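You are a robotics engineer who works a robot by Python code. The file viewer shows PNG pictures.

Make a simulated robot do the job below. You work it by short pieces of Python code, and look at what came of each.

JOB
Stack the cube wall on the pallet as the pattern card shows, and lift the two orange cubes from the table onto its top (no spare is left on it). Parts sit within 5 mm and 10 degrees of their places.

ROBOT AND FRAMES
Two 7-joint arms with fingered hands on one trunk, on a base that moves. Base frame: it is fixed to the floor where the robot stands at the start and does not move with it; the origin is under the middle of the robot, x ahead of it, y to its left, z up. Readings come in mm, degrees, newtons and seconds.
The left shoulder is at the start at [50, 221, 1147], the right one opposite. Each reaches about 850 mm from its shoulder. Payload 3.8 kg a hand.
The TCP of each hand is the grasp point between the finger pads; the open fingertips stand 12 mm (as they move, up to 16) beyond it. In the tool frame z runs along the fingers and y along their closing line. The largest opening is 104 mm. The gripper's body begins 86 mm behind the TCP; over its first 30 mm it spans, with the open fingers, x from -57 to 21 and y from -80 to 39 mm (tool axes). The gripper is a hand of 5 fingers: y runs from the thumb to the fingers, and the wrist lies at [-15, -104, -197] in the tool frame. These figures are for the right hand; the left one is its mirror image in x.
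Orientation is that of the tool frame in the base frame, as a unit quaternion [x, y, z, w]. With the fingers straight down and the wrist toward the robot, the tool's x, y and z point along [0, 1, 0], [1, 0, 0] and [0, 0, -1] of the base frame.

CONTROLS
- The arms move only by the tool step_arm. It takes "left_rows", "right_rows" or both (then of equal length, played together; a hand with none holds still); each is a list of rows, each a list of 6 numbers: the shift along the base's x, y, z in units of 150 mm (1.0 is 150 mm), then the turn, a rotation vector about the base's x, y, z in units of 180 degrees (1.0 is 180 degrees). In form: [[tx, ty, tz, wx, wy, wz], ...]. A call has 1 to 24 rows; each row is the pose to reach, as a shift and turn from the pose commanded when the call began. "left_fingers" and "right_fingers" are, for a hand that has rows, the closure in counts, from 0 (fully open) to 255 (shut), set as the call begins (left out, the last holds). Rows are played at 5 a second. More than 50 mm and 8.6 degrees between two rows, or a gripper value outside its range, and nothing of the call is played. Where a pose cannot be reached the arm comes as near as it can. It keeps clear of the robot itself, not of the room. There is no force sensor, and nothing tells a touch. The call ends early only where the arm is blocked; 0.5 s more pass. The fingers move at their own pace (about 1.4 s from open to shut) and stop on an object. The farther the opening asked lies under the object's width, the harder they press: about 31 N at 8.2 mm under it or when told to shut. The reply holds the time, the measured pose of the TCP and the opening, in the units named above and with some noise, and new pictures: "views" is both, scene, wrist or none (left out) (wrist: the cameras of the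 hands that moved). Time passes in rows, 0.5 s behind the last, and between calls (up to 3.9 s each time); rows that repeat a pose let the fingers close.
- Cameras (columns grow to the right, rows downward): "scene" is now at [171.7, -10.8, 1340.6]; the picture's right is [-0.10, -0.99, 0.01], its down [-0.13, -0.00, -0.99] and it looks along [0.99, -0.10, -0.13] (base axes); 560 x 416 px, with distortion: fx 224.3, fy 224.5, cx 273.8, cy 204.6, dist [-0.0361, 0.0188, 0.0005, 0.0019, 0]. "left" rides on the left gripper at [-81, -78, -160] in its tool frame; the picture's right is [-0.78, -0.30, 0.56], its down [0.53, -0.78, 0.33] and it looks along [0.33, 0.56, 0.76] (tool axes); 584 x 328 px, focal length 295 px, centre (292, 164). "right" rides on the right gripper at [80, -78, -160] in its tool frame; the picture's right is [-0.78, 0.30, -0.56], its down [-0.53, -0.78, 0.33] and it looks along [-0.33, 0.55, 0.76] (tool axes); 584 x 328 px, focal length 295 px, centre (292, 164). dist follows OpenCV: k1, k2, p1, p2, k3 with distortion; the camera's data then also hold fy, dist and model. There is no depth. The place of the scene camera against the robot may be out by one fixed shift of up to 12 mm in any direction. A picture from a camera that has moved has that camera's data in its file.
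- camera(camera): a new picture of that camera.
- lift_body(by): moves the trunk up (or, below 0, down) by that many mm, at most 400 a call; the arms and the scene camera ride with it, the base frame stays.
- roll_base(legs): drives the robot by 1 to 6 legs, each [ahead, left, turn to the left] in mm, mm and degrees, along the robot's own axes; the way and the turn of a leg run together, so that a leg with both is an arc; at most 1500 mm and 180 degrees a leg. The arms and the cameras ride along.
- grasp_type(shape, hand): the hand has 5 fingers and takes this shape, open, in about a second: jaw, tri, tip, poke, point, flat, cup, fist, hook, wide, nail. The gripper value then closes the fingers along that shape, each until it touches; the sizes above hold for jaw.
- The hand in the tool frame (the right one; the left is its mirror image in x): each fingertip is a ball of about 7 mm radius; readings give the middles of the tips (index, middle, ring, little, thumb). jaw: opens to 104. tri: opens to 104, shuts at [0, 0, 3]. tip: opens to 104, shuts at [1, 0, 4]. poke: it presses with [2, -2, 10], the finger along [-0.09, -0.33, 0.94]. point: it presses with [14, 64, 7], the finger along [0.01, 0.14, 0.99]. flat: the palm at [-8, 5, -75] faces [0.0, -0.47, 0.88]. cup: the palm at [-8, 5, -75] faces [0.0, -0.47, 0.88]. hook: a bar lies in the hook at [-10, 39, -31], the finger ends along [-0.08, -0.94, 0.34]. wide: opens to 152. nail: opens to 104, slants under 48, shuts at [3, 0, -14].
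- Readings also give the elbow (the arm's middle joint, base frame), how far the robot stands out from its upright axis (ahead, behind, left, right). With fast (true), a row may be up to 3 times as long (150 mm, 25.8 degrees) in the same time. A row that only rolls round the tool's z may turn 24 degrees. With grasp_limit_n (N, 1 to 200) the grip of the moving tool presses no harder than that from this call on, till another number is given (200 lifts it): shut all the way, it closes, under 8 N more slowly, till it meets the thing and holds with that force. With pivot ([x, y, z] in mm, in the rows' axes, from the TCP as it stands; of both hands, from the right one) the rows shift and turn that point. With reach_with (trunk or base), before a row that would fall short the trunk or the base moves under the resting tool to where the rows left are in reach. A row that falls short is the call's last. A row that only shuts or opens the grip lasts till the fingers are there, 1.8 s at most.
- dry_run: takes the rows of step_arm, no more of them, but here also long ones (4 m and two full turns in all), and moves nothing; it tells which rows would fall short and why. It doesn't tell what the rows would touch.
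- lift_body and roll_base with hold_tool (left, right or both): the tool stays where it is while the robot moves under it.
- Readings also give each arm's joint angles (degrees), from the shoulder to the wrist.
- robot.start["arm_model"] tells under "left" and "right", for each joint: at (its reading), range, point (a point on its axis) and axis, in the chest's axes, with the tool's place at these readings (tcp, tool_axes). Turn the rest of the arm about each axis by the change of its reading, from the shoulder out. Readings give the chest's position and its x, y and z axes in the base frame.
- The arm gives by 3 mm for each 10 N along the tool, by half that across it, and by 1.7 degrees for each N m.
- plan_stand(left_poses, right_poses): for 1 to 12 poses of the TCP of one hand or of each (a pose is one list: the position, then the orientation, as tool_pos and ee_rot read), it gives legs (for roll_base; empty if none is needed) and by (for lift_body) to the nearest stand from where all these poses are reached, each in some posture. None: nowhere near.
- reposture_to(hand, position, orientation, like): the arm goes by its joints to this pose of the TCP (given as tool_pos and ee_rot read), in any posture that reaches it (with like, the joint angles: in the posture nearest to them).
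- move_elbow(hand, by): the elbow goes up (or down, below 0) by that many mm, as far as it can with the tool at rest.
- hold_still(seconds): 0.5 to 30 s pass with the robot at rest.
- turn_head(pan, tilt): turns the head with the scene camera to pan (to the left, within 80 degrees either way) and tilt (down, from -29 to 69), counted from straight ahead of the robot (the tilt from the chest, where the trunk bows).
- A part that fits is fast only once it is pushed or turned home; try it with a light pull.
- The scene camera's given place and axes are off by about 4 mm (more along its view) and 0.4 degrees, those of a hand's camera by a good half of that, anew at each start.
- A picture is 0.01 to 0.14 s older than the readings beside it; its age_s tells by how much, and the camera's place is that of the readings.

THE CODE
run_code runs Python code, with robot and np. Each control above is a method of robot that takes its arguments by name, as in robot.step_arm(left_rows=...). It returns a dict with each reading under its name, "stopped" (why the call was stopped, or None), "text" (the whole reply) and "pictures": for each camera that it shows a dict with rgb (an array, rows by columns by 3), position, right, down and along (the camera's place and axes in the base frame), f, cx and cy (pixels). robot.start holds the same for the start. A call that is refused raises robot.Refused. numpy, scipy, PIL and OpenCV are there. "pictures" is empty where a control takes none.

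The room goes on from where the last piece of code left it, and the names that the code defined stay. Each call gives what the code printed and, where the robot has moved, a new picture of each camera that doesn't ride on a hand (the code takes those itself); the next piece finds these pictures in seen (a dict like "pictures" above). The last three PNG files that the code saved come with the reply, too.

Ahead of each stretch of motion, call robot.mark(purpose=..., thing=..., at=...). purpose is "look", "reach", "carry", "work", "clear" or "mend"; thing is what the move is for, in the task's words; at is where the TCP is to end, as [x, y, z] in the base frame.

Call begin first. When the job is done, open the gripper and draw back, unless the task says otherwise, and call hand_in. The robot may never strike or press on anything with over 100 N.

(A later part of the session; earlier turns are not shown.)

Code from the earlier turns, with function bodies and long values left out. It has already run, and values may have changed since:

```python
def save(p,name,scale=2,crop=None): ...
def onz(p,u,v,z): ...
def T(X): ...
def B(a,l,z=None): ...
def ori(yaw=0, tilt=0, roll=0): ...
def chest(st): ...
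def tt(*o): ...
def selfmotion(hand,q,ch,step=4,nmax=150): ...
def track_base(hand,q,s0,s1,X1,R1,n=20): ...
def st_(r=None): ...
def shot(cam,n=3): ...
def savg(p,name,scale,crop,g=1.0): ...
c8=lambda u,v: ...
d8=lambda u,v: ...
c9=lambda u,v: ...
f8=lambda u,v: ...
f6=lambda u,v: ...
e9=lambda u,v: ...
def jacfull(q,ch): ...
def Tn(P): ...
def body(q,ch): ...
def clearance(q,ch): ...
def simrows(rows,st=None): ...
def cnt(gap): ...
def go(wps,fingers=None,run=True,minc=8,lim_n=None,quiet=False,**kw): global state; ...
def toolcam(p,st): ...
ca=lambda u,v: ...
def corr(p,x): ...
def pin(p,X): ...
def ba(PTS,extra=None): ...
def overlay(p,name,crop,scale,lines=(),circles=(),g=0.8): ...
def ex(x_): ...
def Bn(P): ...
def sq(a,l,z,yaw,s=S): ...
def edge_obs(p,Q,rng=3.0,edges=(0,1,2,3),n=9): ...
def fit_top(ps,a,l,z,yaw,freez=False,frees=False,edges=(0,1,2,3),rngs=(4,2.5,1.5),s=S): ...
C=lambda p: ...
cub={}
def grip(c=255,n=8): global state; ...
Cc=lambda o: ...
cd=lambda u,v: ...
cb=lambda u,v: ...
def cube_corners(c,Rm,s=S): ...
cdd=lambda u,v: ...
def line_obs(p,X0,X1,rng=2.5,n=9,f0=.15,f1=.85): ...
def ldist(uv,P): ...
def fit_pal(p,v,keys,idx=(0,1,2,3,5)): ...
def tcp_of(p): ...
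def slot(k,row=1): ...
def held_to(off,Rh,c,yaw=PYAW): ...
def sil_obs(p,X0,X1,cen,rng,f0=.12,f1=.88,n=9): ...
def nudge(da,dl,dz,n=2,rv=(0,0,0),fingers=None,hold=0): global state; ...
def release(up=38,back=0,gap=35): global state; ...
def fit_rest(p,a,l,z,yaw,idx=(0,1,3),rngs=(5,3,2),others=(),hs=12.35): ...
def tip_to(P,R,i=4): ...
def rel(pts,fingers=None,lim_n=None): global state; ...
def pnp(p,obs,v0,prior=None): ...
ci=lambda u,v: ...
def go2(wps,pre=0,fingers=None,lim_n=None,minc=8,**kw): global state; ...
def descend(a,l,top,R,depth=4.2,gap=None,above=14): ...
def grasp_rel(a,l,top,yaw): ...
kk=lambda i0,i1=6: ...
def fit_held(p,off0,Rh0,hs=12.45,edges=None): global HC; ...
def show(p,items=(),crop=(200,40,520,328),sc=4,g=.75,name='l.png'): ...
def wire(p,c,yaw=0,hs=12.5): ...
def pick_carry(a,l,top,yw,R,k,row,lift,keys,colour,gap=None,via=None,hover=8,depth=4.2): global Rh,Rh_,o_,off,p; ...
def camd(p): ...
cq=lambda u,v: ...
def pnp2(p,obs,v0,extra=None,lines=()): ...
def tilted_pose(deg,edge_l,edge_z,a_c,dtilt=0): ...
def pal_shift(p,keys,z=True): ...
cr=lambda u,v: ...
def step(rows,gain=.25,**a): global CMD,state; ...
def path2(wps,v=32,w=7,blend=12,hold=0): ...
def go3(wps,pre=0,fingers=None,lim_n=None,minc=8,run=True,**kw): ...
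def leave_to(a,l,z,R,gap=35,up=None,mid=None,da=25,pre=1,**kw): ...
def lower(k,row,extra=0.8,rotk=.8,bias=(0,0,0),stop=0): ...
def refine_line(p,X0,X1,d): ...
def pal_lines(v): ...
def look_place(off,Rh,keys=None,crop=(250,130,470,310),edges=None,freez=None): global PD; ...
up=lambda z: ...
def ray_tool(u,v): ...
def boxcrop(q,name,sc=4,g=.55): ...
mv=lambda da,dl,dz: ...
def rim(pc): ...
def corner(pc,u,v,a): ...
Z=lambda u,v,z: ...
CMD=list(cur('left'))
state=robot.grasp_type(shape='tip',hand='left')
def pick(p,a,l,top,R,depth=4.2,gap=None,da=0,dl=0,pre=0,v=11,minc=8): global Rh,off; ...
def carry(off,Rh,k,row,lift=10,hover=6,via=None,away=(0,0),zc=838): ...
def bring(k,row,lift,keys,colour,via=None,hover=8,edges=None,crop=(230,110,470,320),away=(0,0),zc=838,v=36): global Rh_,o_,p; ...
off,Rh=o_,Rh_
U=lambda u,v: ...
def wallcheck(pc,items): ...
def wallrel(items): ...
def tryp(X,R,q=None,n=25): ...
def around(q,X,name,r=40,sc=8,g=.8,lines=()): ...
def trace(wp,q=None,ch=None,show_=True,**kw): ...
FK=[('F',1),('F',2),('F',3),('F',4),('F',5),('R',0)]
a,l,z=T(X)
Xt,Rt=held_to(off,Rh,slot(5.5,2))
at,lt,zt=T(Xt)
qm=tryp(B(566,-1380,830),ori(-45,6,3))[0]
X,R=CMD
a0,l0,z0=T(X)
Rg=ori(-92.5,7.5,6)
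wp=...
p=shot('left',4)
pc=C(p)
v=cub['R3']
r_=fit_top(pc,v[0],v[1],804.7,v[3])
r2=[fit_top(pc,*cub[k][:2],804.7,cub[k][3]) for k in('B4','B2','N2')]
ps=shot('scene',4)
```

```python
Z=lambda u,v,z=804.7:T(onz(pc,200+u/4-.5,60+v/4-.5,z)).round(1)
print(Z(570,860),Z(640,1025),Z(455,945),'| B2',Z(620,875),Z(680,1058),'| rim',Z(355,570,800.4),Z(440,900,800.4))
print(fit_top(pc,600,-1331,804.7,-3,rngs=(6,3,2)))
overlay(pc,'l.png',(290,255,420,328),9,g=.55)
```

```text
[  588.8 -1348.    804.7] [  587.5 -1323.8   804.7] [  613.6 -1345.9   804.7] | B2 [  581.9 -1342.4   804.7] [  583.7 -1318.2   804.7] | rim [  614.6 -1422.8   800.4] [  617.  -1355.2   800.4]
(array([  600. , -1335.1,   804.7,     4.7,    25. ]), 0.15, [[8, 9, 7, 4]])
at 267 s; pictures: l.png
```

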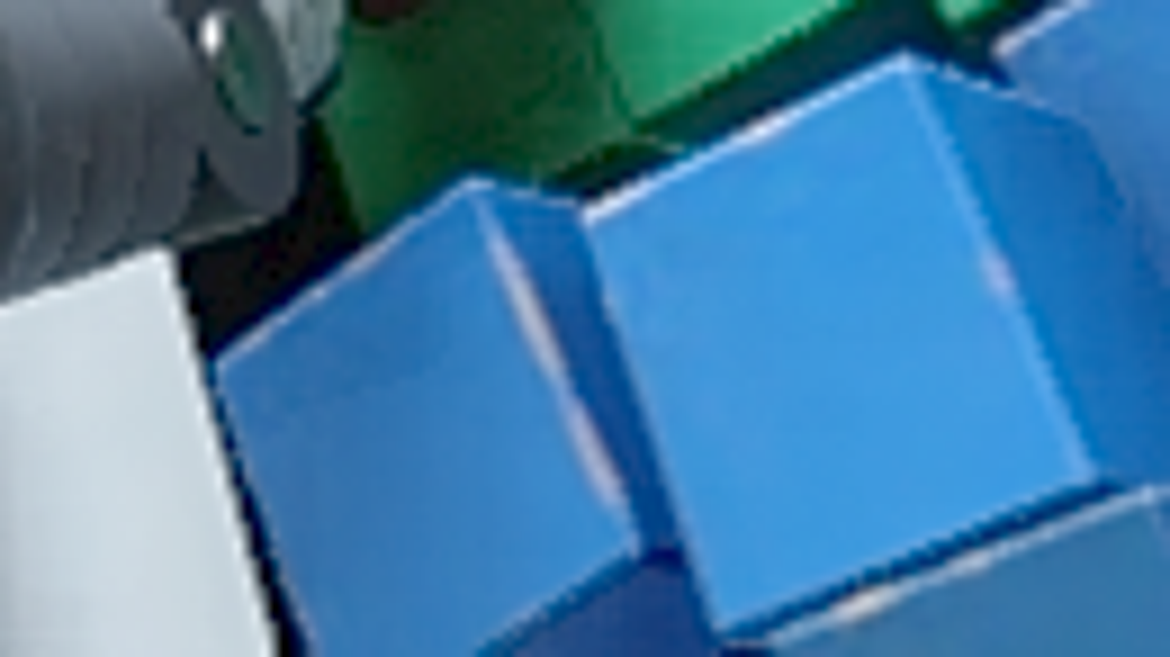

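```python
d=(T(tcp_of(p)[0])-T(CMD[0]))*.6
cub['B4']=np.array([600,-1335.1,804.7,4.7,25])-np.r_[d[:2],0,0,0];cub['B2']=r2[1][0]-np.r_[d[:2],0,0,0];cub['N2']=r2[2][0]-np.r_[d[:2],0,0,0]
pick(p,591.9,-1385,804.7,ori(-92.3,7.5,6),gap=29.7,depth=3.6,minc=6,v=9,da=-1.5,dl=-.8)
X,R=CMD;a,l,z=T(X);Xt,Rt=held_to(off,Rh,slot(4,3));at,lt,zt=T(Xt)
wp=[(B(a-2,l-1,z+28),R,16),(B(a-2,l-10,856),ori(-68,7.5,6)),(B(650,-1422,872),ori(-15,7.5,6)),(B(705,lt,866),Rt,34),(B(at,lt,zt+38),Rt,22),(B(at,lt,zt+29),Rt,13)]
robot.mark(purpose='carry',thing='red cube to its place in the wall',at=Xt.tolist())
go3(wp,pre=2,fingers=255,lim_n=9,blend=14,w=8.3,minc=6)
p,o_,Rh_=look_place(off,Rh,[('F',2),('F',3),('F',4),('F',5),('R',0)],crop=(230,110,490,328));print('to go',slot(4,3)+PD-HC[0])
wallrel([(6,1),(5.5,2),(4.5,2)])
```

```text
rows 4 clear [(17, 'head', 'wrist'), (21, 'box', 'hand'), (26, 'conv', 'elbow')] lim 48 
stopped None | t 268.4 | TCP [  590.1 -1384.1   799.3] gap 31.6 | q [ 70.  82. -39.  72. 114. -64. -56.] elbow [  334. -1052.   946.] | base [ -188.3 -1185.2] -56.5 trunk [-74.0, 383.0]
   off cmd [ 0.5 -0.5 -2. ] tips [-1.1, 21.5, 3.7] [0.8, -22.4, 3.3]
rows 18 clear [(14, 'conv', 'elbow'), (17, 'head', 'wrist'), (20, 'box', 'hand')] lim 27 
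stopped None | t 272.7 | TCP [  727.3 -1432.8   850.6] gap 22.2 | q [107.  43. -51.  33.  25. -74.  39.] elbow [  338. -1251.   965.] | base [ -188.3 -1185.1] -56.5 trunk [-74.0, 383.0]
   off cmd [-4.4  1.   0.1] tips [-1.1, 18.1, 3.5] [-0.7, -17.7, 3.7]
held off [-0.4 -0.6  8.3] centre [  729.3 -1432.8   843.5] rot [-0.3 -0.3  2.1] res 0.06 [9, 9, 9, 9, 9]
cam TCP - reply [ 1.5 -0.5  1.2] - cmd [-1.8  0.3  1.3]
pallet shift [-2.   0.4  0.9] 0.17
to go [  1.    1.1 -29.6]
(6, 1) [-0.8 -2. ] 12.7 0.08 [[0, 0, 2, 0]]
(5.5, 2) [ 0.9 -0.6] -1.4 0.09 [[0, 0, 9, 9]]
(4.5, 2) [-0.3  0.7] 1.8 0.36 [[0, 9, 9, 9]]
at 273 s; pictures: scene, l.png
```

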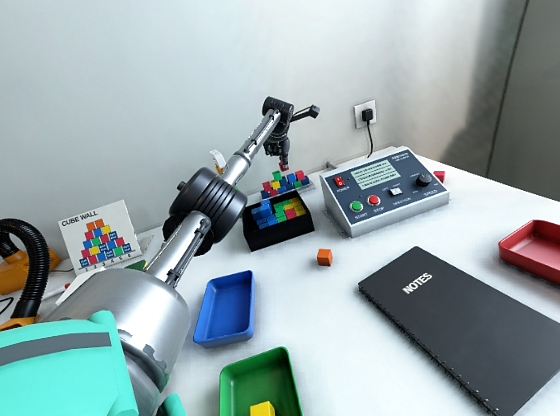

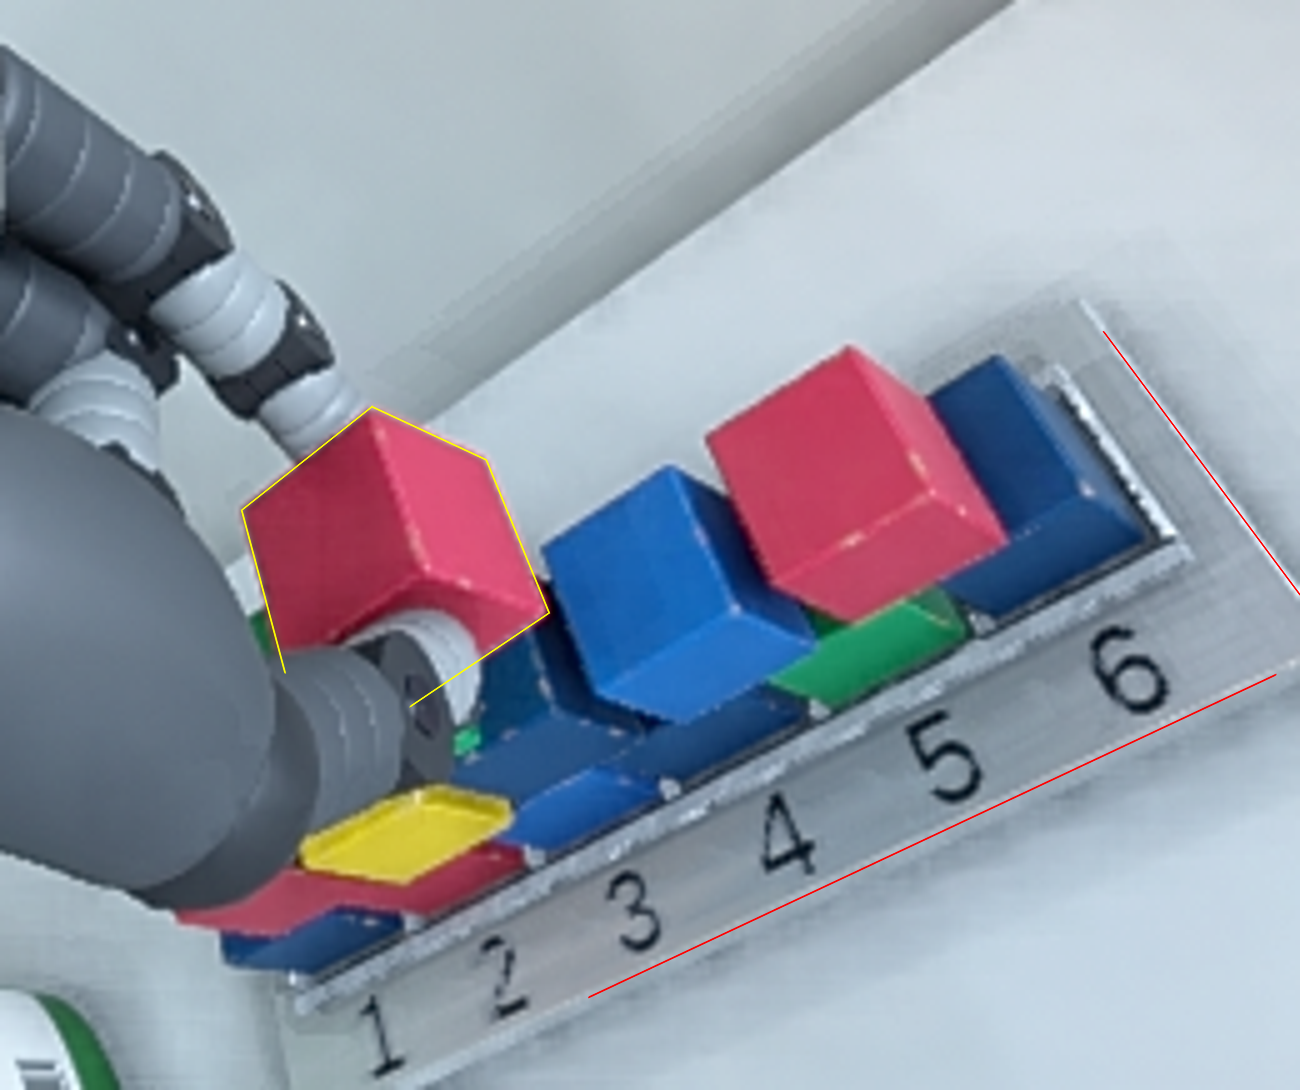

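```python
lower(4,3,extra=-.3,bias=(.3,-.6,0))
robot.mark(purpose='reach',thing='dark blue cube for the third row',at=B(568.6,-1302,800.5).tolist())
Rg=ori(-3.3,6,-7)
leave_to(568,-1301,826,Rg,gap=33,up=858,da=15)
p=shot('left',4);pc=C(p);print(T(tcp_of(p)[0]),T(CMD[0]))
v=cub['N2'];r_=fit_top(pc,v[0],v[1],804.7,v[3]);print(r_)
r2=[fit_top(pc,*cub[k][:2],804.7,cub[k][3]) for k in('B4','B2')];print(r2)
show(p,[r_[0]]+[r[0] for r in r2],crop=(200,0,480,328))
wallcheck(pc,[(1.5,2),(5.5,2),(3,3),(4,3)])
```

```text
correction [  1.3   0.5 -29.6] [ 0.2  0.2 -1.9]
stopped None | t 273.9 | TCP [  731.9 -1433.5   824.5] gap 22.1 | q [103.  45. -50.  35.  26. -71.  39.] elbow [  344. -1241.   950.] | base [ -188.3 -1185.1] -56.5 trunk [-74.0, 383.0]
   off cmd [ 0.1 -0.5  3.2] tips [-1.1, 18.1, 3.5] [-0.7, -17.7, 3.7]
rows 12 clear [(16, 'conv', 'elbow'), (21, 'head', 'hand'), (30, 'bottle', 'hand')] lim 32 
stopped None | t 277.5 | TCP [  568.8 -1301.4   826.1] gap 31.7 | q [ 74. 106. -52. 111.  61. -64.  73.] elbow [ 281. -974. 1018.] | base [ -188.4 -1185.2] -56.5 trunk [-74.0, 383.0]
   off cmd [ 0.8 -0.4  0.1] tips [-0.2, 23.4, 4.2] [-0.2, -24.5, 3.4]
[  568.8 -1302.3   826.2] [  568.2 -1301.1   826. ]
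(array([  568.8, -1301.3,   804.7,    -4. ,    25. ]), 0.22, [[2, 5, 9, 8]])
[(array([  599.2, -1332.9,   804.7,     3.2,    25. ]), 0.17, [[5, 9, 9, 9]]), (array([  569.6, -1327.6,   804.7,    -3.7,    25. ]), 0.19, [[9, 1, 9, 9]])]
(1.5, 2) [-1.2  0.7] 0.4 0.13 [[0, 1, 7, 9]]
(5.5, 2) [-2.1 -1.3] 0.3 0.05 [[2, 0, 0, 5]]
(3, 3) [1.  0.4] 0.4 0.09 [[0, 3, 9, 9]]
(4, 3) [ 1.6 -1. ] -0.2 0.12 [[5, 0, 0, 9]]
at 278 s; pictures: scene, l.png
```

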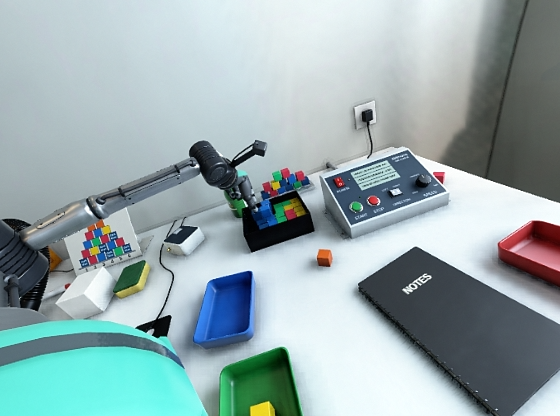

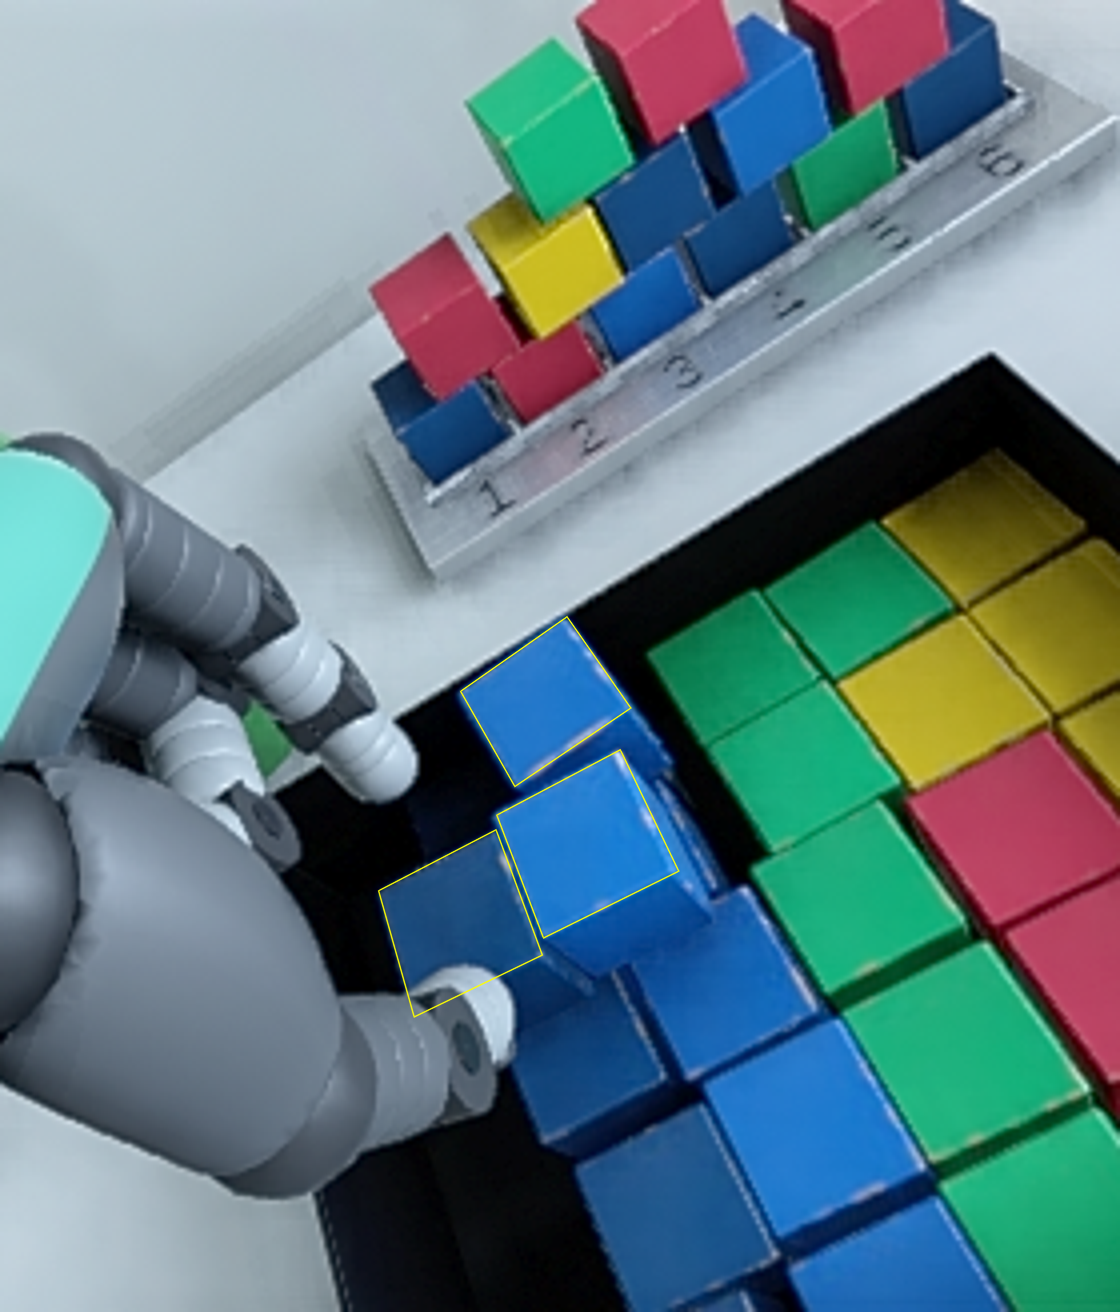

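```python
d=(T(tcp_of(p)[0])-T(CMD[0]))*.6
cub['B4']=r2[0][0]-np.r_[d[:2],0,0,0];cub['B2']=r2[1][0]-np.r_[d[:2],0,0,0]
pick(p,568.8,-1301.4,804.7,ori(-3.7,6,-7),gap=33)
bring(5,3,44,[('F',2),('F',3),('F',4),('F',5),('R',0)],'dark blue',hover=29,away=(0,3),zc=845,via=[(B(610,-1370,858),ori(-2,6,-7))],crop=(230,110,490,328))
wallrel([(6,1),(5.5,2)])
```

```text
rows 4 clear [(16, 'box', 'hand'), (46, 'bottle', 'hand'), (65, 'neck', 'hand')] lim 33 
stopped None | t 278.7 | TCP [  568.  -1300.2   800.4] gap 31.7 | q [ 73. 107. -56. 112.  59. -60.  76.] elbow [ 277. -969. 1018.] | base [ -188.4 -1185.2] -56.5 trunk [-74.0, 383.0]
   off cmd [-0.1  0.  -0. ] tips [-0.2, 23.4, 4.2] [-0.2, -24.5, 3.4]
rows 14 clear [(8, 'conv', 'elbow'), (15, 'box', 'hand'), (35, 'bottle', 'hand')] lim 31 
stopped None | t 282.7 | TCP [  732.  -1464.8   849.8] gap 22.1 | q [105.  43. -45.  31.  31. -67.  40.] elbow [  339. -1250.   964.] | base [ -188.4 -1185.2] -56.5 trunk [-74.0, 383.0]
   off cmd [ 0.3 -3.1 -0.6] tips [0.1, 16.3, 4.0] [0.8, -20.3, 3.1]
held off [ 1.1 -0.6  9.6] centre [  733.2 -1464.5   839.6] rot [-1.   0.2 -0.8] res 0.14 [9, 9, 9, 9, 9]
cam TCP - reply [ 0.9  0.4 -0.5] - cmd [ 1.1 -1.9 -1. ]
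pallet shift [-1.5  0.5 -0.5] 0.11
to go [ -2.6   2.9 -27. ]
(6, 1) [-0.5 -2.2] 9.8 0.02 [[0, 1, 3, 0]]
(5.5, 2) [ 0.9 -0.9] -0.8 0.07 [[0, 0, 8, 5]]
at 283 s; pictures: scene, l.png
```

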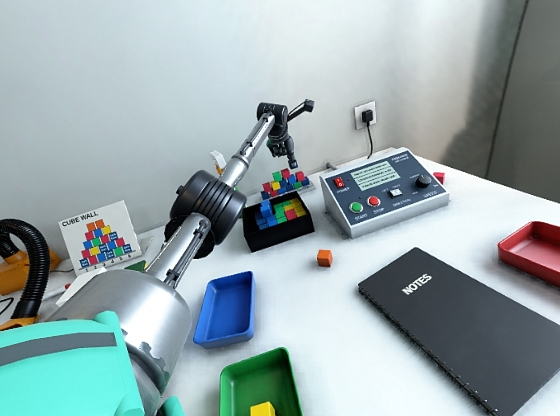

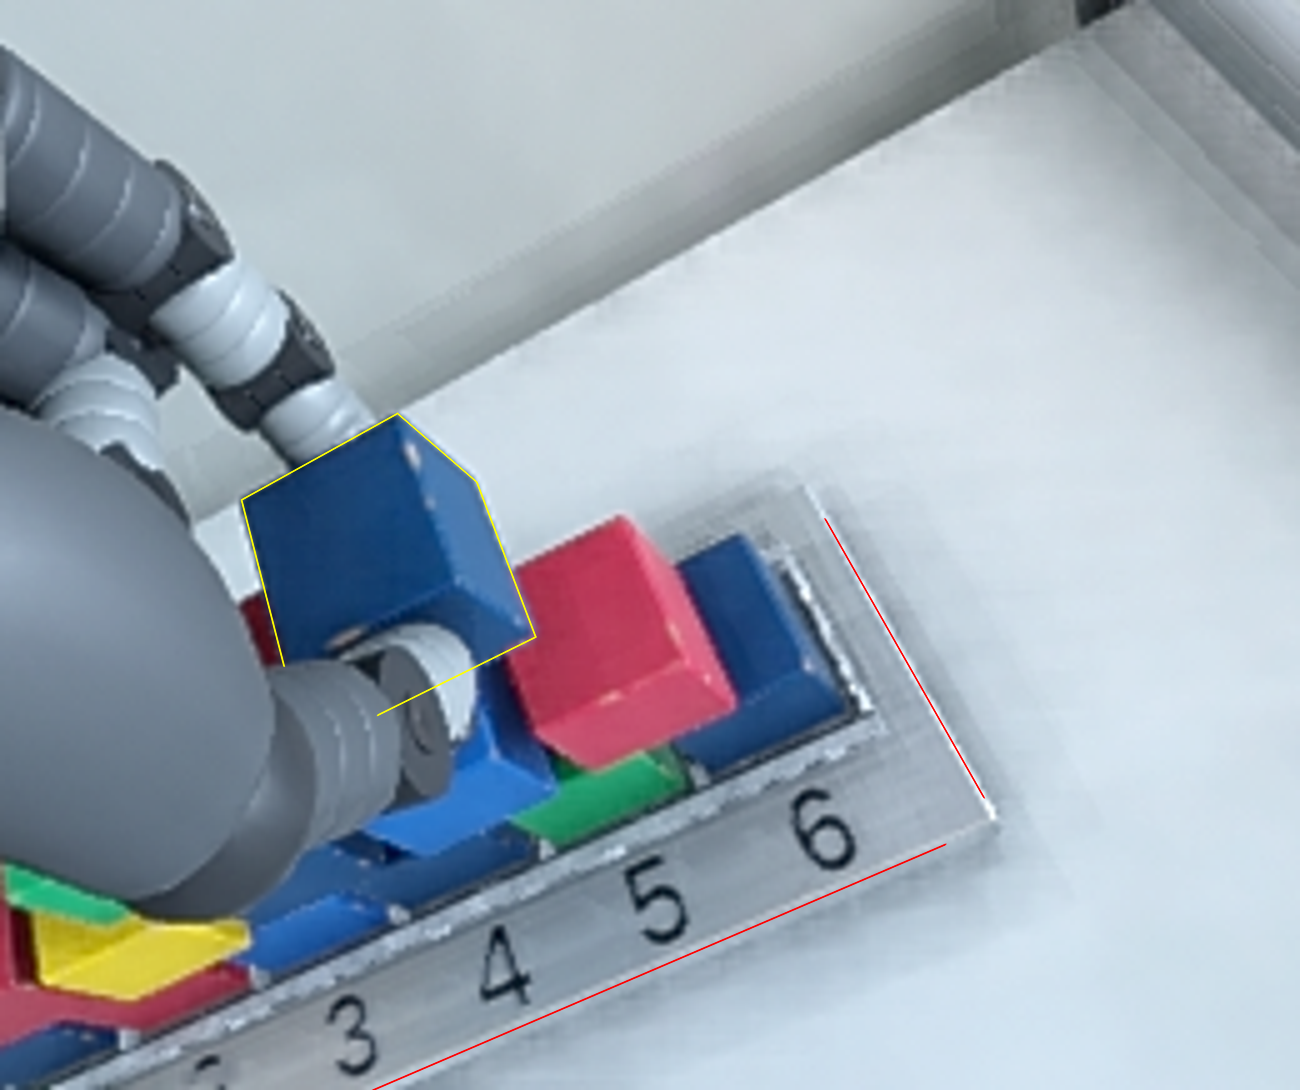

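```python
lower(5,3,extra=-.9,bias=(.4,-.8,0))
robot.mark(purpose='reach',thing='blue cube for the left end of the third row',at=B(599,-1332.4,800.5).tolist())
X,R=CMD;a0,l0,z0=T(X);Rg=ori(-86.5,5,9)
wp=[(B(a0,l0,z0+18),R,16),(B(a0-10,l0,860),R),(B(640,-1400,862),ori(-25,6,2)),(B(598,-1338,842),ori(-76,5,9)),(B(598,-1331.5,826),Rg,14)]
go3(wp,pre=1,fingers=cnt(34),blend=20,w=8.3)
p=shot('left',4);pc=C(p);print(T(tcp_of(p)[0]),T(CMD[0]))
v=cub['B4'];r_=fit_top(pc,v[0],v[1],804.7,v[3]);print(r_)
r2=[fit_top(pc,*cub[k][:2],804.7,cub[k][3]) for k in('B2',)];print(r2)
show(p,[r_[0]]+[r[0] for r in r2],crop=(130,60,480,328),sc=3.5)
ps=shot('scene',4); save(ps,'s0.png',6,(185,120,335,240))
```

```text
correction [ -2.2   2.1 -27. ] [ 0.8 -0.1  0.4]
stopped None | t 284.0 | TCP [  730.2 -1460.7   824.4] gap 22.1 | q [101.  45. -45.  35.  31. -67.  43.] elbow [  340. -1238.   948.] | base [ -188.4 -1185.2] -56.5 trunk [-74.0, 383.0]
   off cmd [ 0.7 -0.2  0.3] tips [0.1, 16.3, 4.0] [0.2, -19.1, 2.8]
rows 15 clear [(10, 'conv', 'elbow'), (35, 'head', 'hand'), (43, 'box', 'hand')] lim 33 
stopped None | t 288.3 | TCP [  599.  -1332.1   823.8] gap 34.5 | q [ 70.  93. -43.  78. 117. -60. -52.] elbow [  315. -1012.   980.] | base [ -188.3 -1185.1] -56.5 trunk [-74.0, 383.0]
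   off cmd [ 1.  -0.6 -2.2] tips [0.0, 23.5, 3.9] [0.0, -24.9, 2.8]
[  599.8 -1333.1   823.8] [  598.2 -1331.6   825.5]
(array([  599.6, -1333.1,   804.7,     3.3,    25. ]), 0.15, [[8, 9, 7, 6]])
[(array([  570.3, -1327.9,   804.7,    -3.5,    25. ]), 0.13, [[9, 6, 9, 9]])]
at 288 s; pictures: scene, l.png, s0.png
```

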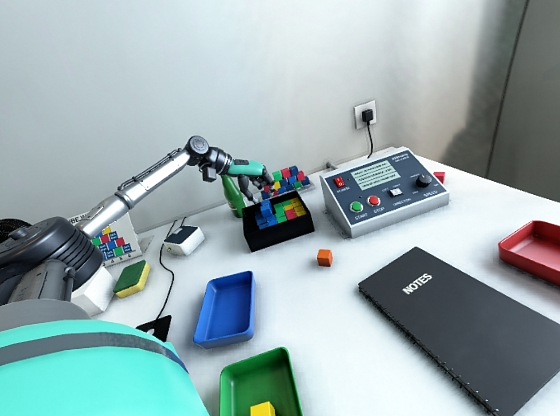

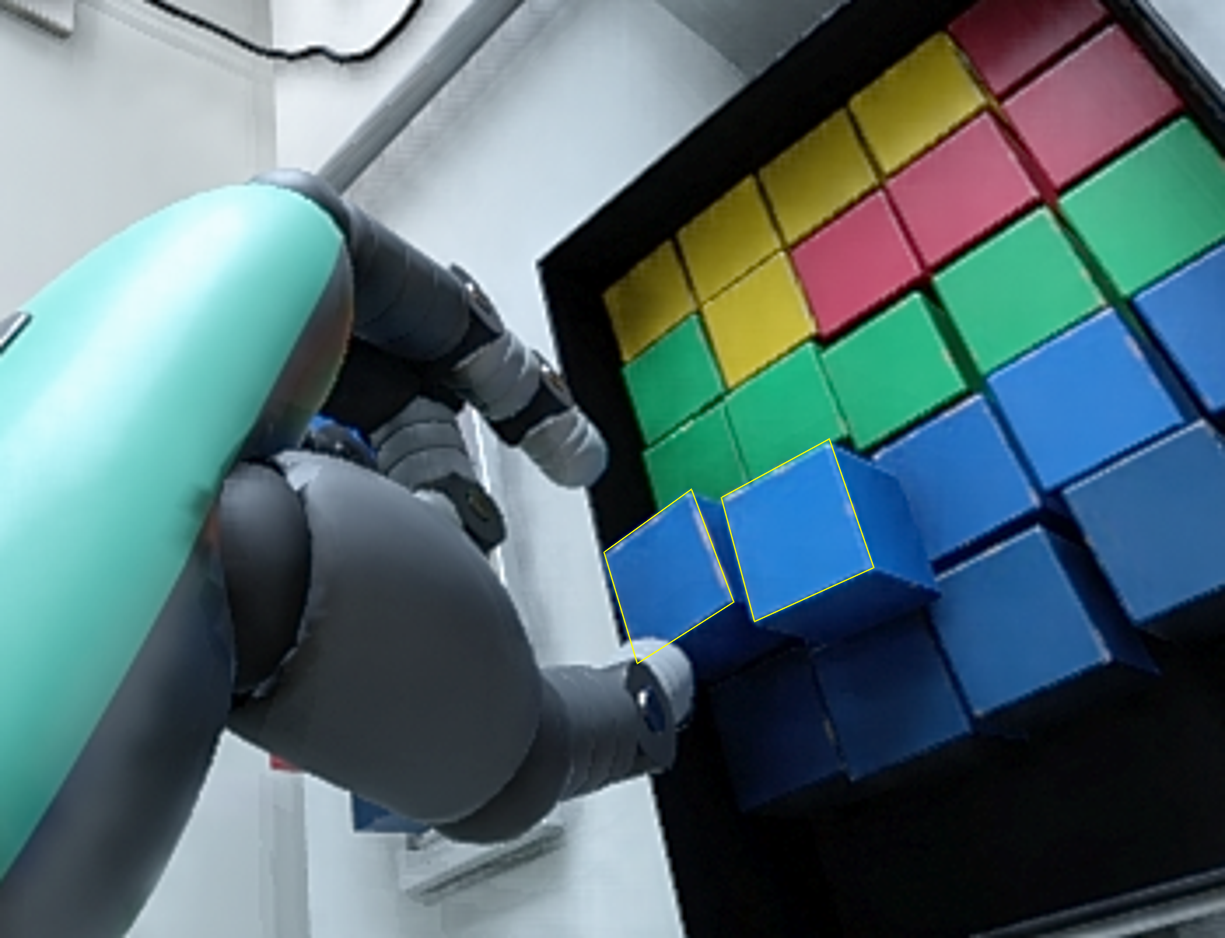

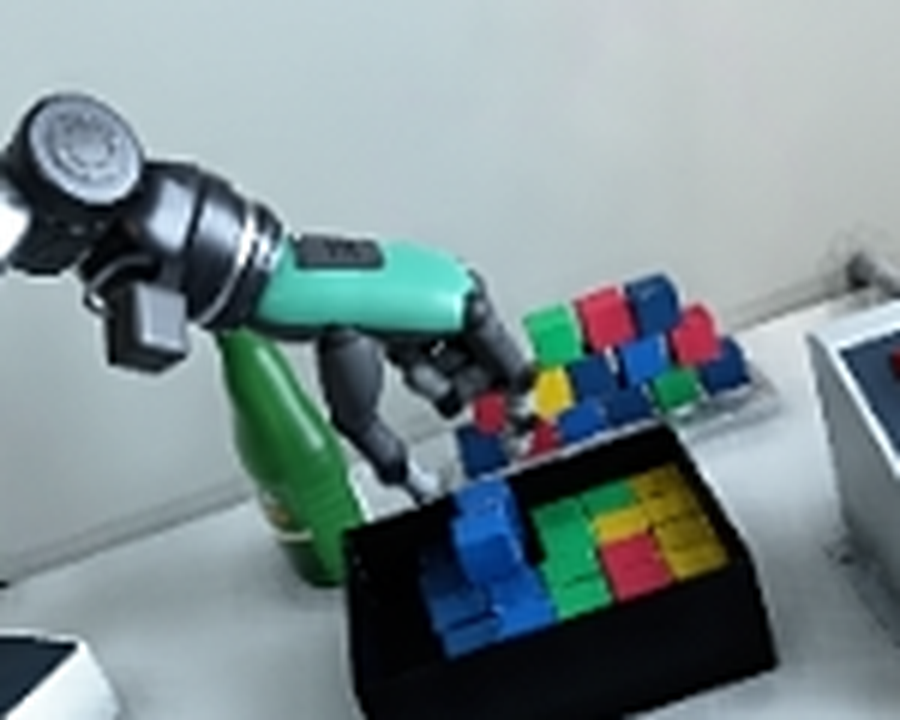

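```python
d=(T(tcp_of(p)[0])-T(CMD[0]))*.6;cub['B2']=r2[0][0]-np.r_[d[:2],0,0,0]
pick(p,599.6,-1333.1,804.7,ori(-86.7,5,9),gap=None,depth=4.2,minc=6,v=10,da=-.8)
X,R=CMD;a,l,z=T(X);Xt,Rt=held_to(off,Rh,slot(2,3));at,lt,zt=T(Xt)
wp=[(B(a-1,l,z+28),R,16),(B(a,l-16,856),ori(-58,5,9)),(B(640,-1372,868),ori(-12,5,9)),(B(705,lt,864),Rt,34),(B(at,lt,zt+38),Rt,22),(B(at,lt,zt+29),Rt,13)]
robot.mark(purpose='carry',thing='blue cube to its place in the wall',at=Xt.tolist())
go3(wp,pre=2,fingers=255,lim_n=9,blend=14,w=8.3,minc=6)
p,o_,Rh_=look_place(off,Rh,FK,crop=(230,70,530,328));print('to go',slot(2,3)+PD-HC[0])
wallrel([(3,3),(4,3),(5,3)])
```

```text
rows 4 clear [(19, 'box', 'hand'), (29, 'bottle', 'hand'), (36, 'head', 'hand')] lim 45 
stopped None | t 289.6 | TCP [  598.5 -1332.7   800.3] gap 34.5 | q [ 68.  94. -46.  78. 119. -56. -55.] elbow [  314. -1012.   979.] | base [ -188.3 -1185.1] -56.5 trunk [-74.0, 383.0]
   off cmd [ 1.1 -0.8 -0.7] tips [0.0, 23.5, 3.9] [0.0, -24.9, 2.8]
rows 18 clear [(7, 'conv', 'elbow'), (20, 'box', 'hand'), (29, 'bottle', 'hand')] lim 26 
stopped None | t 294.0 | TCP [  731.5 -1373.5   849.3] gap 21.1 | q [102.  51. -44.  41.  24. -79.  34.] elbow [  347. -1210.   948.] | base [ -188.3 -1185.2] -56.5 trunk [-74.0, 383.0]
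   off cmd [-0.6 -0.4 -0.9] tips [-0.7, 16.4, 3.7] [1.1, -18.8, 2.4]
held off [ 0.4 -0.7 11.1] centre [  732.5 -1372.6   838.9] rot [0.3 1.4 1. ] res 0.11 [9, 9, 9, 9, 9]
cam TCP - reply [ 0.7 -1.2  0.5] - cmd [ 0.3 -1.5 -0.2]
pallet shift [-1.  -0.5  0.1] 0.19
to go [ -1.    0.  -25.7]
(3, 3) [2.5 1.6] -0.9 0.16 [[0, 9, 8, 9]]
(4, 3) [-1.2  0. ] 3.0 0.45 [[0, 9, 0, 9]]
(5, 3) [0.2 1.1] 0.1 0.1 [[0, 0, 9, 9]]
at 294 s; pictures: scene, l.png
```

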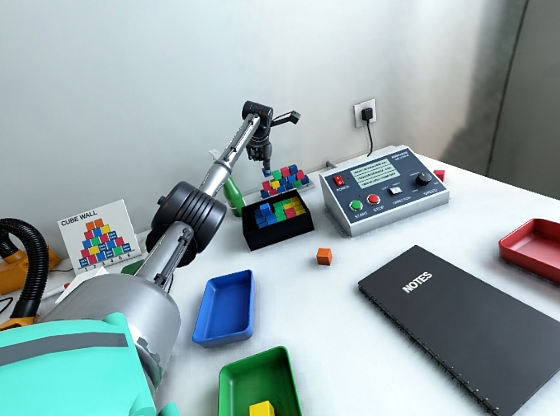

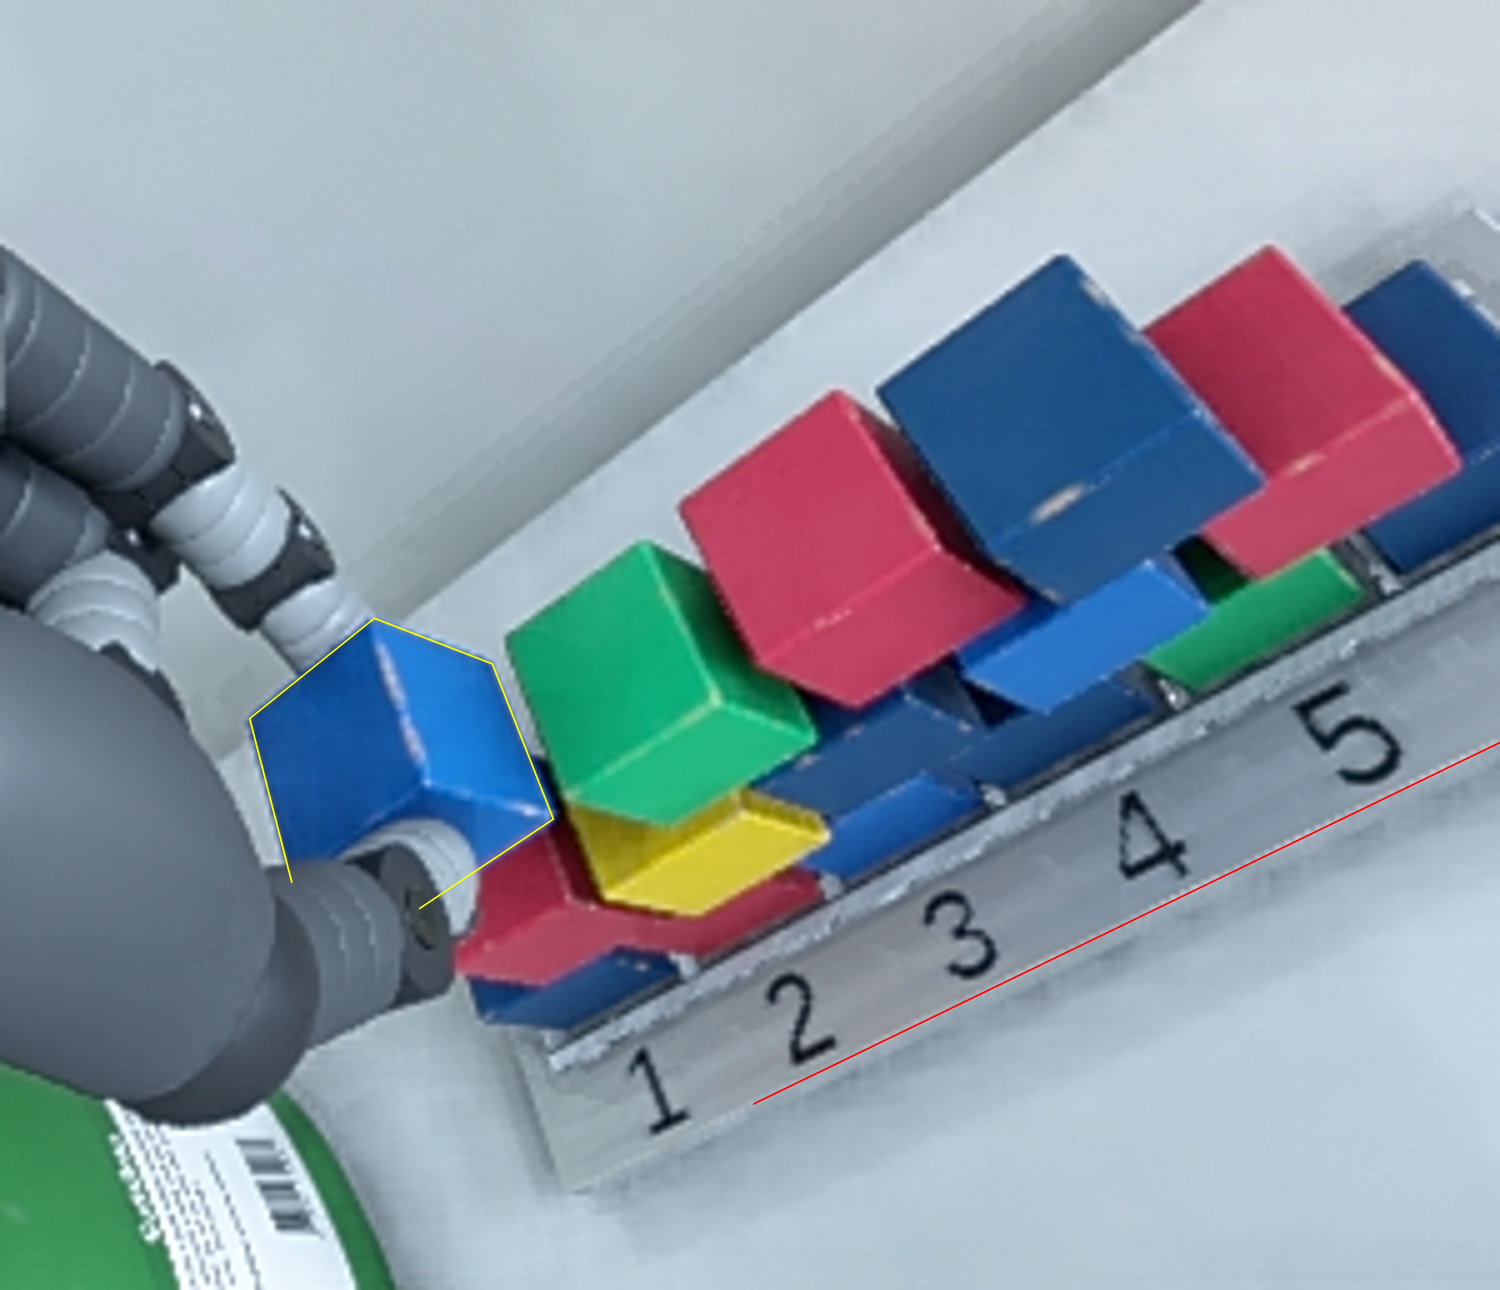

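```python
lower(2,3,extra=-.7,bias=(0,.3,0))
robot.mark(purpose='reach',thing='blue cube for the fourth row',at=B(569.5,-1327,800.5).tolist())
Rg=ori(-3.5,5,-3)
leave_to(569,-1326,826,Rg,gap=34,up=860,da=15)
p=shot('left',4);pc=C(p);print(T(tcp_of(p)[0]),T(CMD[0]))
v=cub['B2'];r_=fit_top(pc,v[0],v[1],804.7,v[3]);print(r_)
show(p,[r_[0]],crop=(200,0,480,328))
wallcheck(pc,[(1.5,2),(2,3),(3,3),(4,3)])
```

```text
correction [ -1.    0.3 -25.7] [-0.2 -1.1 -1. ]
stopped None | t 295.3 | TCP [  732.4 -1372.8   825.5] gap 21.1 | q [ 96.  54. -43.  47.  26. -77.  36.] elbow [  353. -1192.   930.] | base [ -188.3 -1185.2] -56.5 trunk [-74.0, 383.0]
   off cmd [1.6 0.1 0.5] tips [-0.7, 17.0, 3.9] [1.1, -18.8, 2.4]
rows 11 clear [(9, 'conv', 'elbow'), (25, 'head', 'hand'), (27, 'neck', 'hand')] lim 28 
stopped None | t 298.8 | TCP [  568.6 -1323.6   828.9] gap 30.8 | q [ 64. 100. -39. 108.  60. -72.  71.] elbow [ 300. -998. 1007.] | base [ -188.3 -1185.2] -56.5 trunk [-74.0, 383.0]
   off cmd [-0.4  2.4  2.9] tips [-0.3, 23.9, 4.6] [0.0, -25.5, 3.1]
[  569.8 -1323.8   828.7] [  568.9 -1325.4   826.7]
(array([  569.7, -1328.4,   804.7,    -4.4,    25. ]), 0.17, [[6, 0, 9, 7]])
(1.5, 2) [0.9 0. ] 0.9 0.03 [[4, 0, 0, 0]]
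(2, 3) [-0.2  1.9] -0.9 0.16 [[4, 3, 9, 9]]
(3, 3) [-0.2  1.1] 0.5 0.1 [[4, 2, 9, 9]]
(4, 3) [ 1.1 -0.7] -0.2 0.16 [[7, 2, 6, 9]]
at 299 s; pictures: scene, l.png
```

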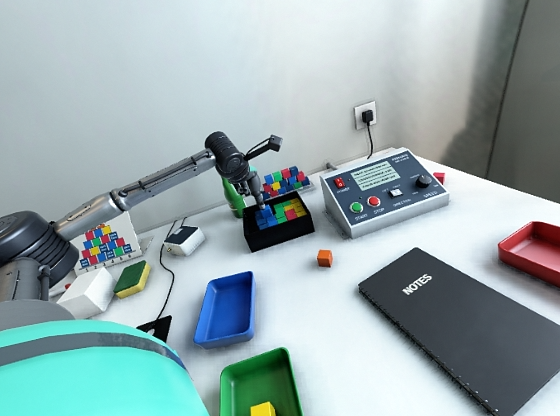

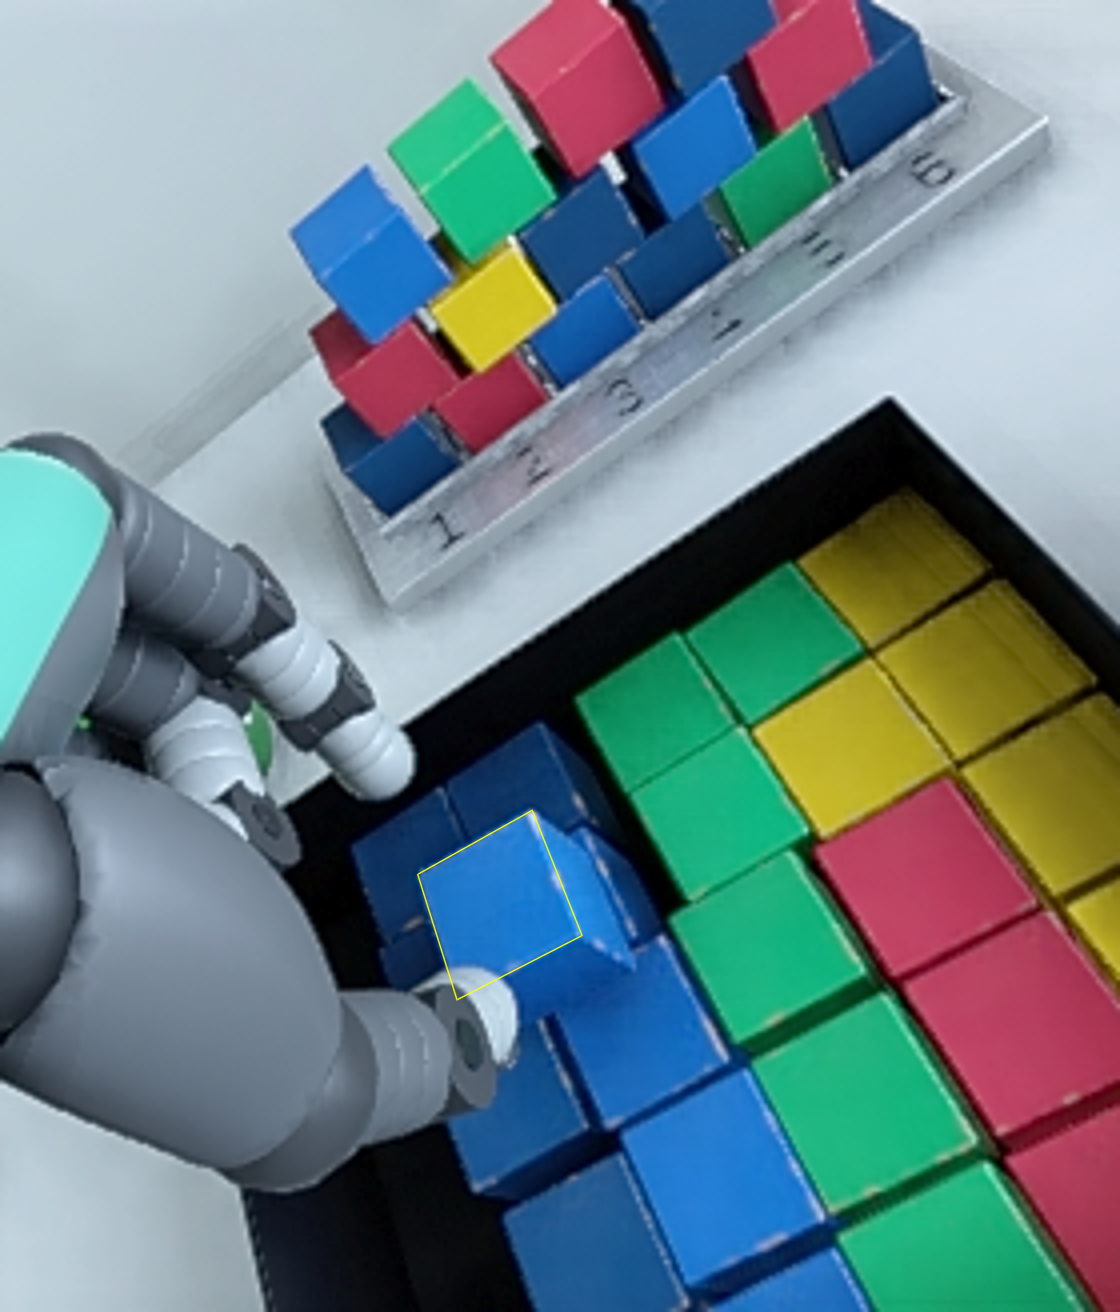

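```python
pick(p,569.7,-1328.2,804.7,ori(-4,5,-3),gap=None)
bring(3.5,4,44,FK,'blue',hover=8,zc=868,crop=(230,70,530,328))
wallrel([(4,3),(5,3),(5.5,2)])
```

```text
rows 4 clear [(22, 'box', 'hand'), (46, 'bottle', 'hand'), (66, 'neck', 'hand')] lim 36 
stopped None | t 300.1 | TCP [  568.1 -1329.    800.3] gap 30.8 | q [ 62.  99. -42. 108.  57. -69.  74.] elbow [  305. -1001.  1001.] | base [ -188.3 -1185.2] -56.5 trunk [-74.0, 383.0]
   off cmd [-0.7 -0.   0.4] tips [-0.3, 23.9, 4.6] [0.0, -25.5, 3.1]
rows 15 clear [(2, 'conv', 'elbow'), (19, 'box', 'hand'), (42, 'head', 'hand')] lim 25 
Traceback (most recent call last):
  File "code155", line 3, in <module>
    bring(3.5,4,44,FK,'blue',hover=8,zc=868,crop=(230,70,530,328))
    ~~~~~^^^^^^^^^^^^^^^^^^^^^^^^^^^^^^^^^^^^^^^^^^^^^^^^^^^^^^^^^
  File "code121", line 11, in bring
    go3(carry(off,Rh,k,row,lift=lift,hover=hover,via=via,away=away,zc=zc),pre=2,fingers=255,lim_n=9,v=v,blend=12)
    ~~~^^^^^^^^^^^^^^^^^^^^^^^^^^^^^^^^^^^^^^^^^^^^^^^^^^^^^^^^^^^^^^^^^^^^^^^^^^^^^^^^^^^^^^^^^^^^^^^^^^^^^^^^^^
  File "code81", line 43, in go3
    if w[0][0]<minc: raise RuntimeError('clearance')
                     ^^^^^^^^^^^^^^^^^^^^^^^^^^^^^^^
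RuntimeError: clearance
at 300 s; pictures: scene
```

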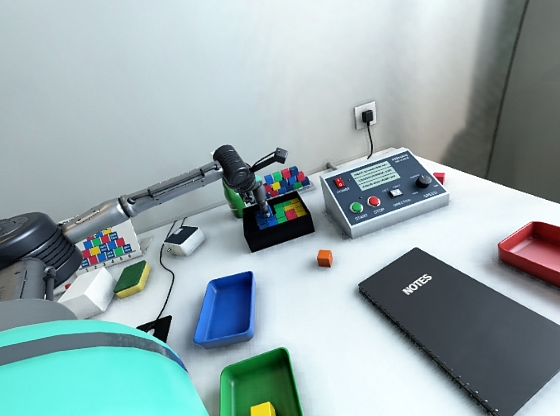

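```python
ch=chest(state);q0=np.array(state['left_joint angles'])
sm=selfmotion('left',q0,ch,step=6,nmax=25)
wpc=carry(off,Rh,3.5,4,lift=44,hover=8,zc=868)
for q,e in sm[::2]:
    if e[2]>995:
        print(q.round(),e.round(),end=' -> ');_=trace(wpc,q=q.copy(),show_=False,v=36,blend=12)
```

```text
[  8. 147. -27. 108.  83. -24.  96.] [  248. -1133.  1193.] -> 13 (28, 'box', 'hand') (array([-34., 139.,  11.,  40., 122., -45.,  46.]), array([  327., -1226.,  1071.]), (42, 'wall', 'hand'))
[ 12. 140. -24. 108.  79. -31.  93.] [  260. -1102.  1176.] -> 13 (28, 'box', 'hand') (array([-35., 138.,  14.,  40., 118., -46.,  47.]), array([  329., -1223.,  1068.]), (42, 'wall', 'hand'))
[ 16. 133. -22. 108.  76. -38.  91.] [  271. -1073.  1154.] -> 13 (28, 'box', 'hand') (array([-35., 137.,  18.,  40., 114., -48.,  48.]), array([  331., -1219.,  1065.]), (42, 'wall', 'hand'))
[ 21. 125. -21. 108.  72. -45.  88.] [  280. -1049.  1128.] -> 13 (28, 'box', 'hand') (array([-36., 135.,  23.,  40., 110., -49.,  48.]), array([  333., -1215.,  1061.]), (42, 'wall', 'hand'))
[ 26. 118. -21. 108.  68. -51.  85.] [  289. -1029.  1099.] -> 13 (28, 'box', 'hand') (array([-37., 134.,  27.,  40., 105., -50.,  49.]), array([  335., -1211.,  1057.]), (42, 'wall', 'hand'))
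[ 32. 111. -22. 108.  65. -57.  81.] [  295. -1014.  1069.] -> 13 (28, 'box', 'hand') (array([-38., 133.,  32.,  40., 101., -51.,  49.]), array([  337., -1208.,  1053.]), (42, 'wall', 'hand'))
[ 40. 106. -26. 108.  62. -62.  79.] [  300. -1006.  1042.] -> 13 (28, 'box', 'hand') (array([-39., 131.,  37.,  40.,  97., -53.,  50.]), array([  339., -1205.,  1048.]), (42, 'wall', 'hand'))
[ 49. 102. -31. 108.  59. -65.  76.] [  302. -1001.  1022.] -> 13 (-26, 'conv', 'elbow') (array([ 97.,  46., -26.,  40.,  19., -75.,  34.]), array([  344., -1226.,   940.]), (42, 'wall', 'hand'))
[ 58. 100. -38. 108.  58. -68.  75.] [ 303. -999. 1008.] -> 13 (-5, 'conv', 'elbow') (array([ 98.,  47., -32.,  40.,  23., -75.,  36.]), array([  346., -1221.,   945.]), (42, 'wall', 'hand'))
at 300 s; pictures: none, as the robot has not moved
```

```python
X,R=CMD;a,l,z=T(X);Xt,Rt=held_to(off,Rh,slot(3.5,4));at,lt,zt=T(Xt)
o=trace(wpc,v=36,blend=12)
for via in [(600,-1340,900),(640,-1345,890),(660,-1360,890),(670,-1370,900),(600,-1400,900),(660,-1350,910)]:
    wp=[(B(a,l,z+28),R,16),(B(*via),Rt),(B(at-8,lt,zt+40),Rt,30),(B(at,lt,zt+22),Rt,20),(B(at,lt,zt+8),Rt,13)]
    print(via,end=' ');_=trace(wp,show_=False,v=36,blend=15)
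```

```text
[  569. -1328.   810.] [ 63.  99. -41. 108.  58. -70.  73.] [ 304. -998. 1003.] (28, 'box', 'hand')
[  574. -1328.   855.] [ 65.  97. -35. 105.  60. -76.  67.] [  307. -1003.   998.] (52, 'bottle', 'hand')
[  618. -1363.   878.] [ 72.  75. -27.  90.  45. -89.  55.] [  339. -1075.   934.] (14, 'conv', 'elbow')
[  671. -1407.   888.] [ 89.  58. -32.  68.  31. -88.  45.] [  350. -1164.   927.] (19, 'conv', 'elbow')
[  720. -1414.   889.] [101.  49. -35.  45.  25. -79.  37.] [  348. -1213.   954.] (54, 'wall', 'hand')
[  732. -1416.   870.] [101.  48. -35.  39.  25. -75.  35.] [  346. -1222.   955.] (42, 'wall', 'hand')
[  732. -1416.   856.] [ 99.  48. -35.  40.  25. -74.  36.] [  346. -1219.   947.] (42, 'wall', 'hand')
[  732. -1416.   856.] [ 99.  48. -35.  40.  25. -74.  36.] [  346. -1219.   947.] (42, 'wall', 'hand')
(600, -1340, 900) 13 (9, 'conv', 'elbow') (array([ 99.,  48., -36.,  40.,  26., -74.,  37.]), array([  346., -1218.,   948.]), (42, 'wall', 'hand'))
(640, -1345, 890) 12 (10, 'conv', 'elbow') (array([ 99.,  48., -36.,  40.,  26., -74.,  37.]), array([  347., -1218.,   948.]), (42, 'wall', 'hand'))
(660, -1360, 890) 12 (10, 'conv', 'elbow') (array([ 99.,  48., -36.,  40.,  26., -74.,  37.]), array([  347., -1218.,   948.]), (42, 'wall', 'hand'))
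(670, -1370, 900) 12 (11, 'conv', 'elbow') (array([ 99.,  48., -36.,  40.,  26., -74.,  37.]), array([  347., -1218.,   948.]), (42, 'wall', 'hand'))
(600, -1400, 900) 13 (6, 'conv', 'elbow') (array([ 99.,  48., -36.,  40.,  26., -74.,  37.]), array([  347., -1218.,   948.]), (42, 'wall', 'hand'))
(660, -1350, 910) 12 (15, 'conv', 'elbow') (array([ 99.,  48., -35.,  40.,  26., -74.,  37.]), array([  346., -1218.,   947.]), (42, 'wall', 'hand'))
at 300 s; pictures: none, as the robot has not moved
```

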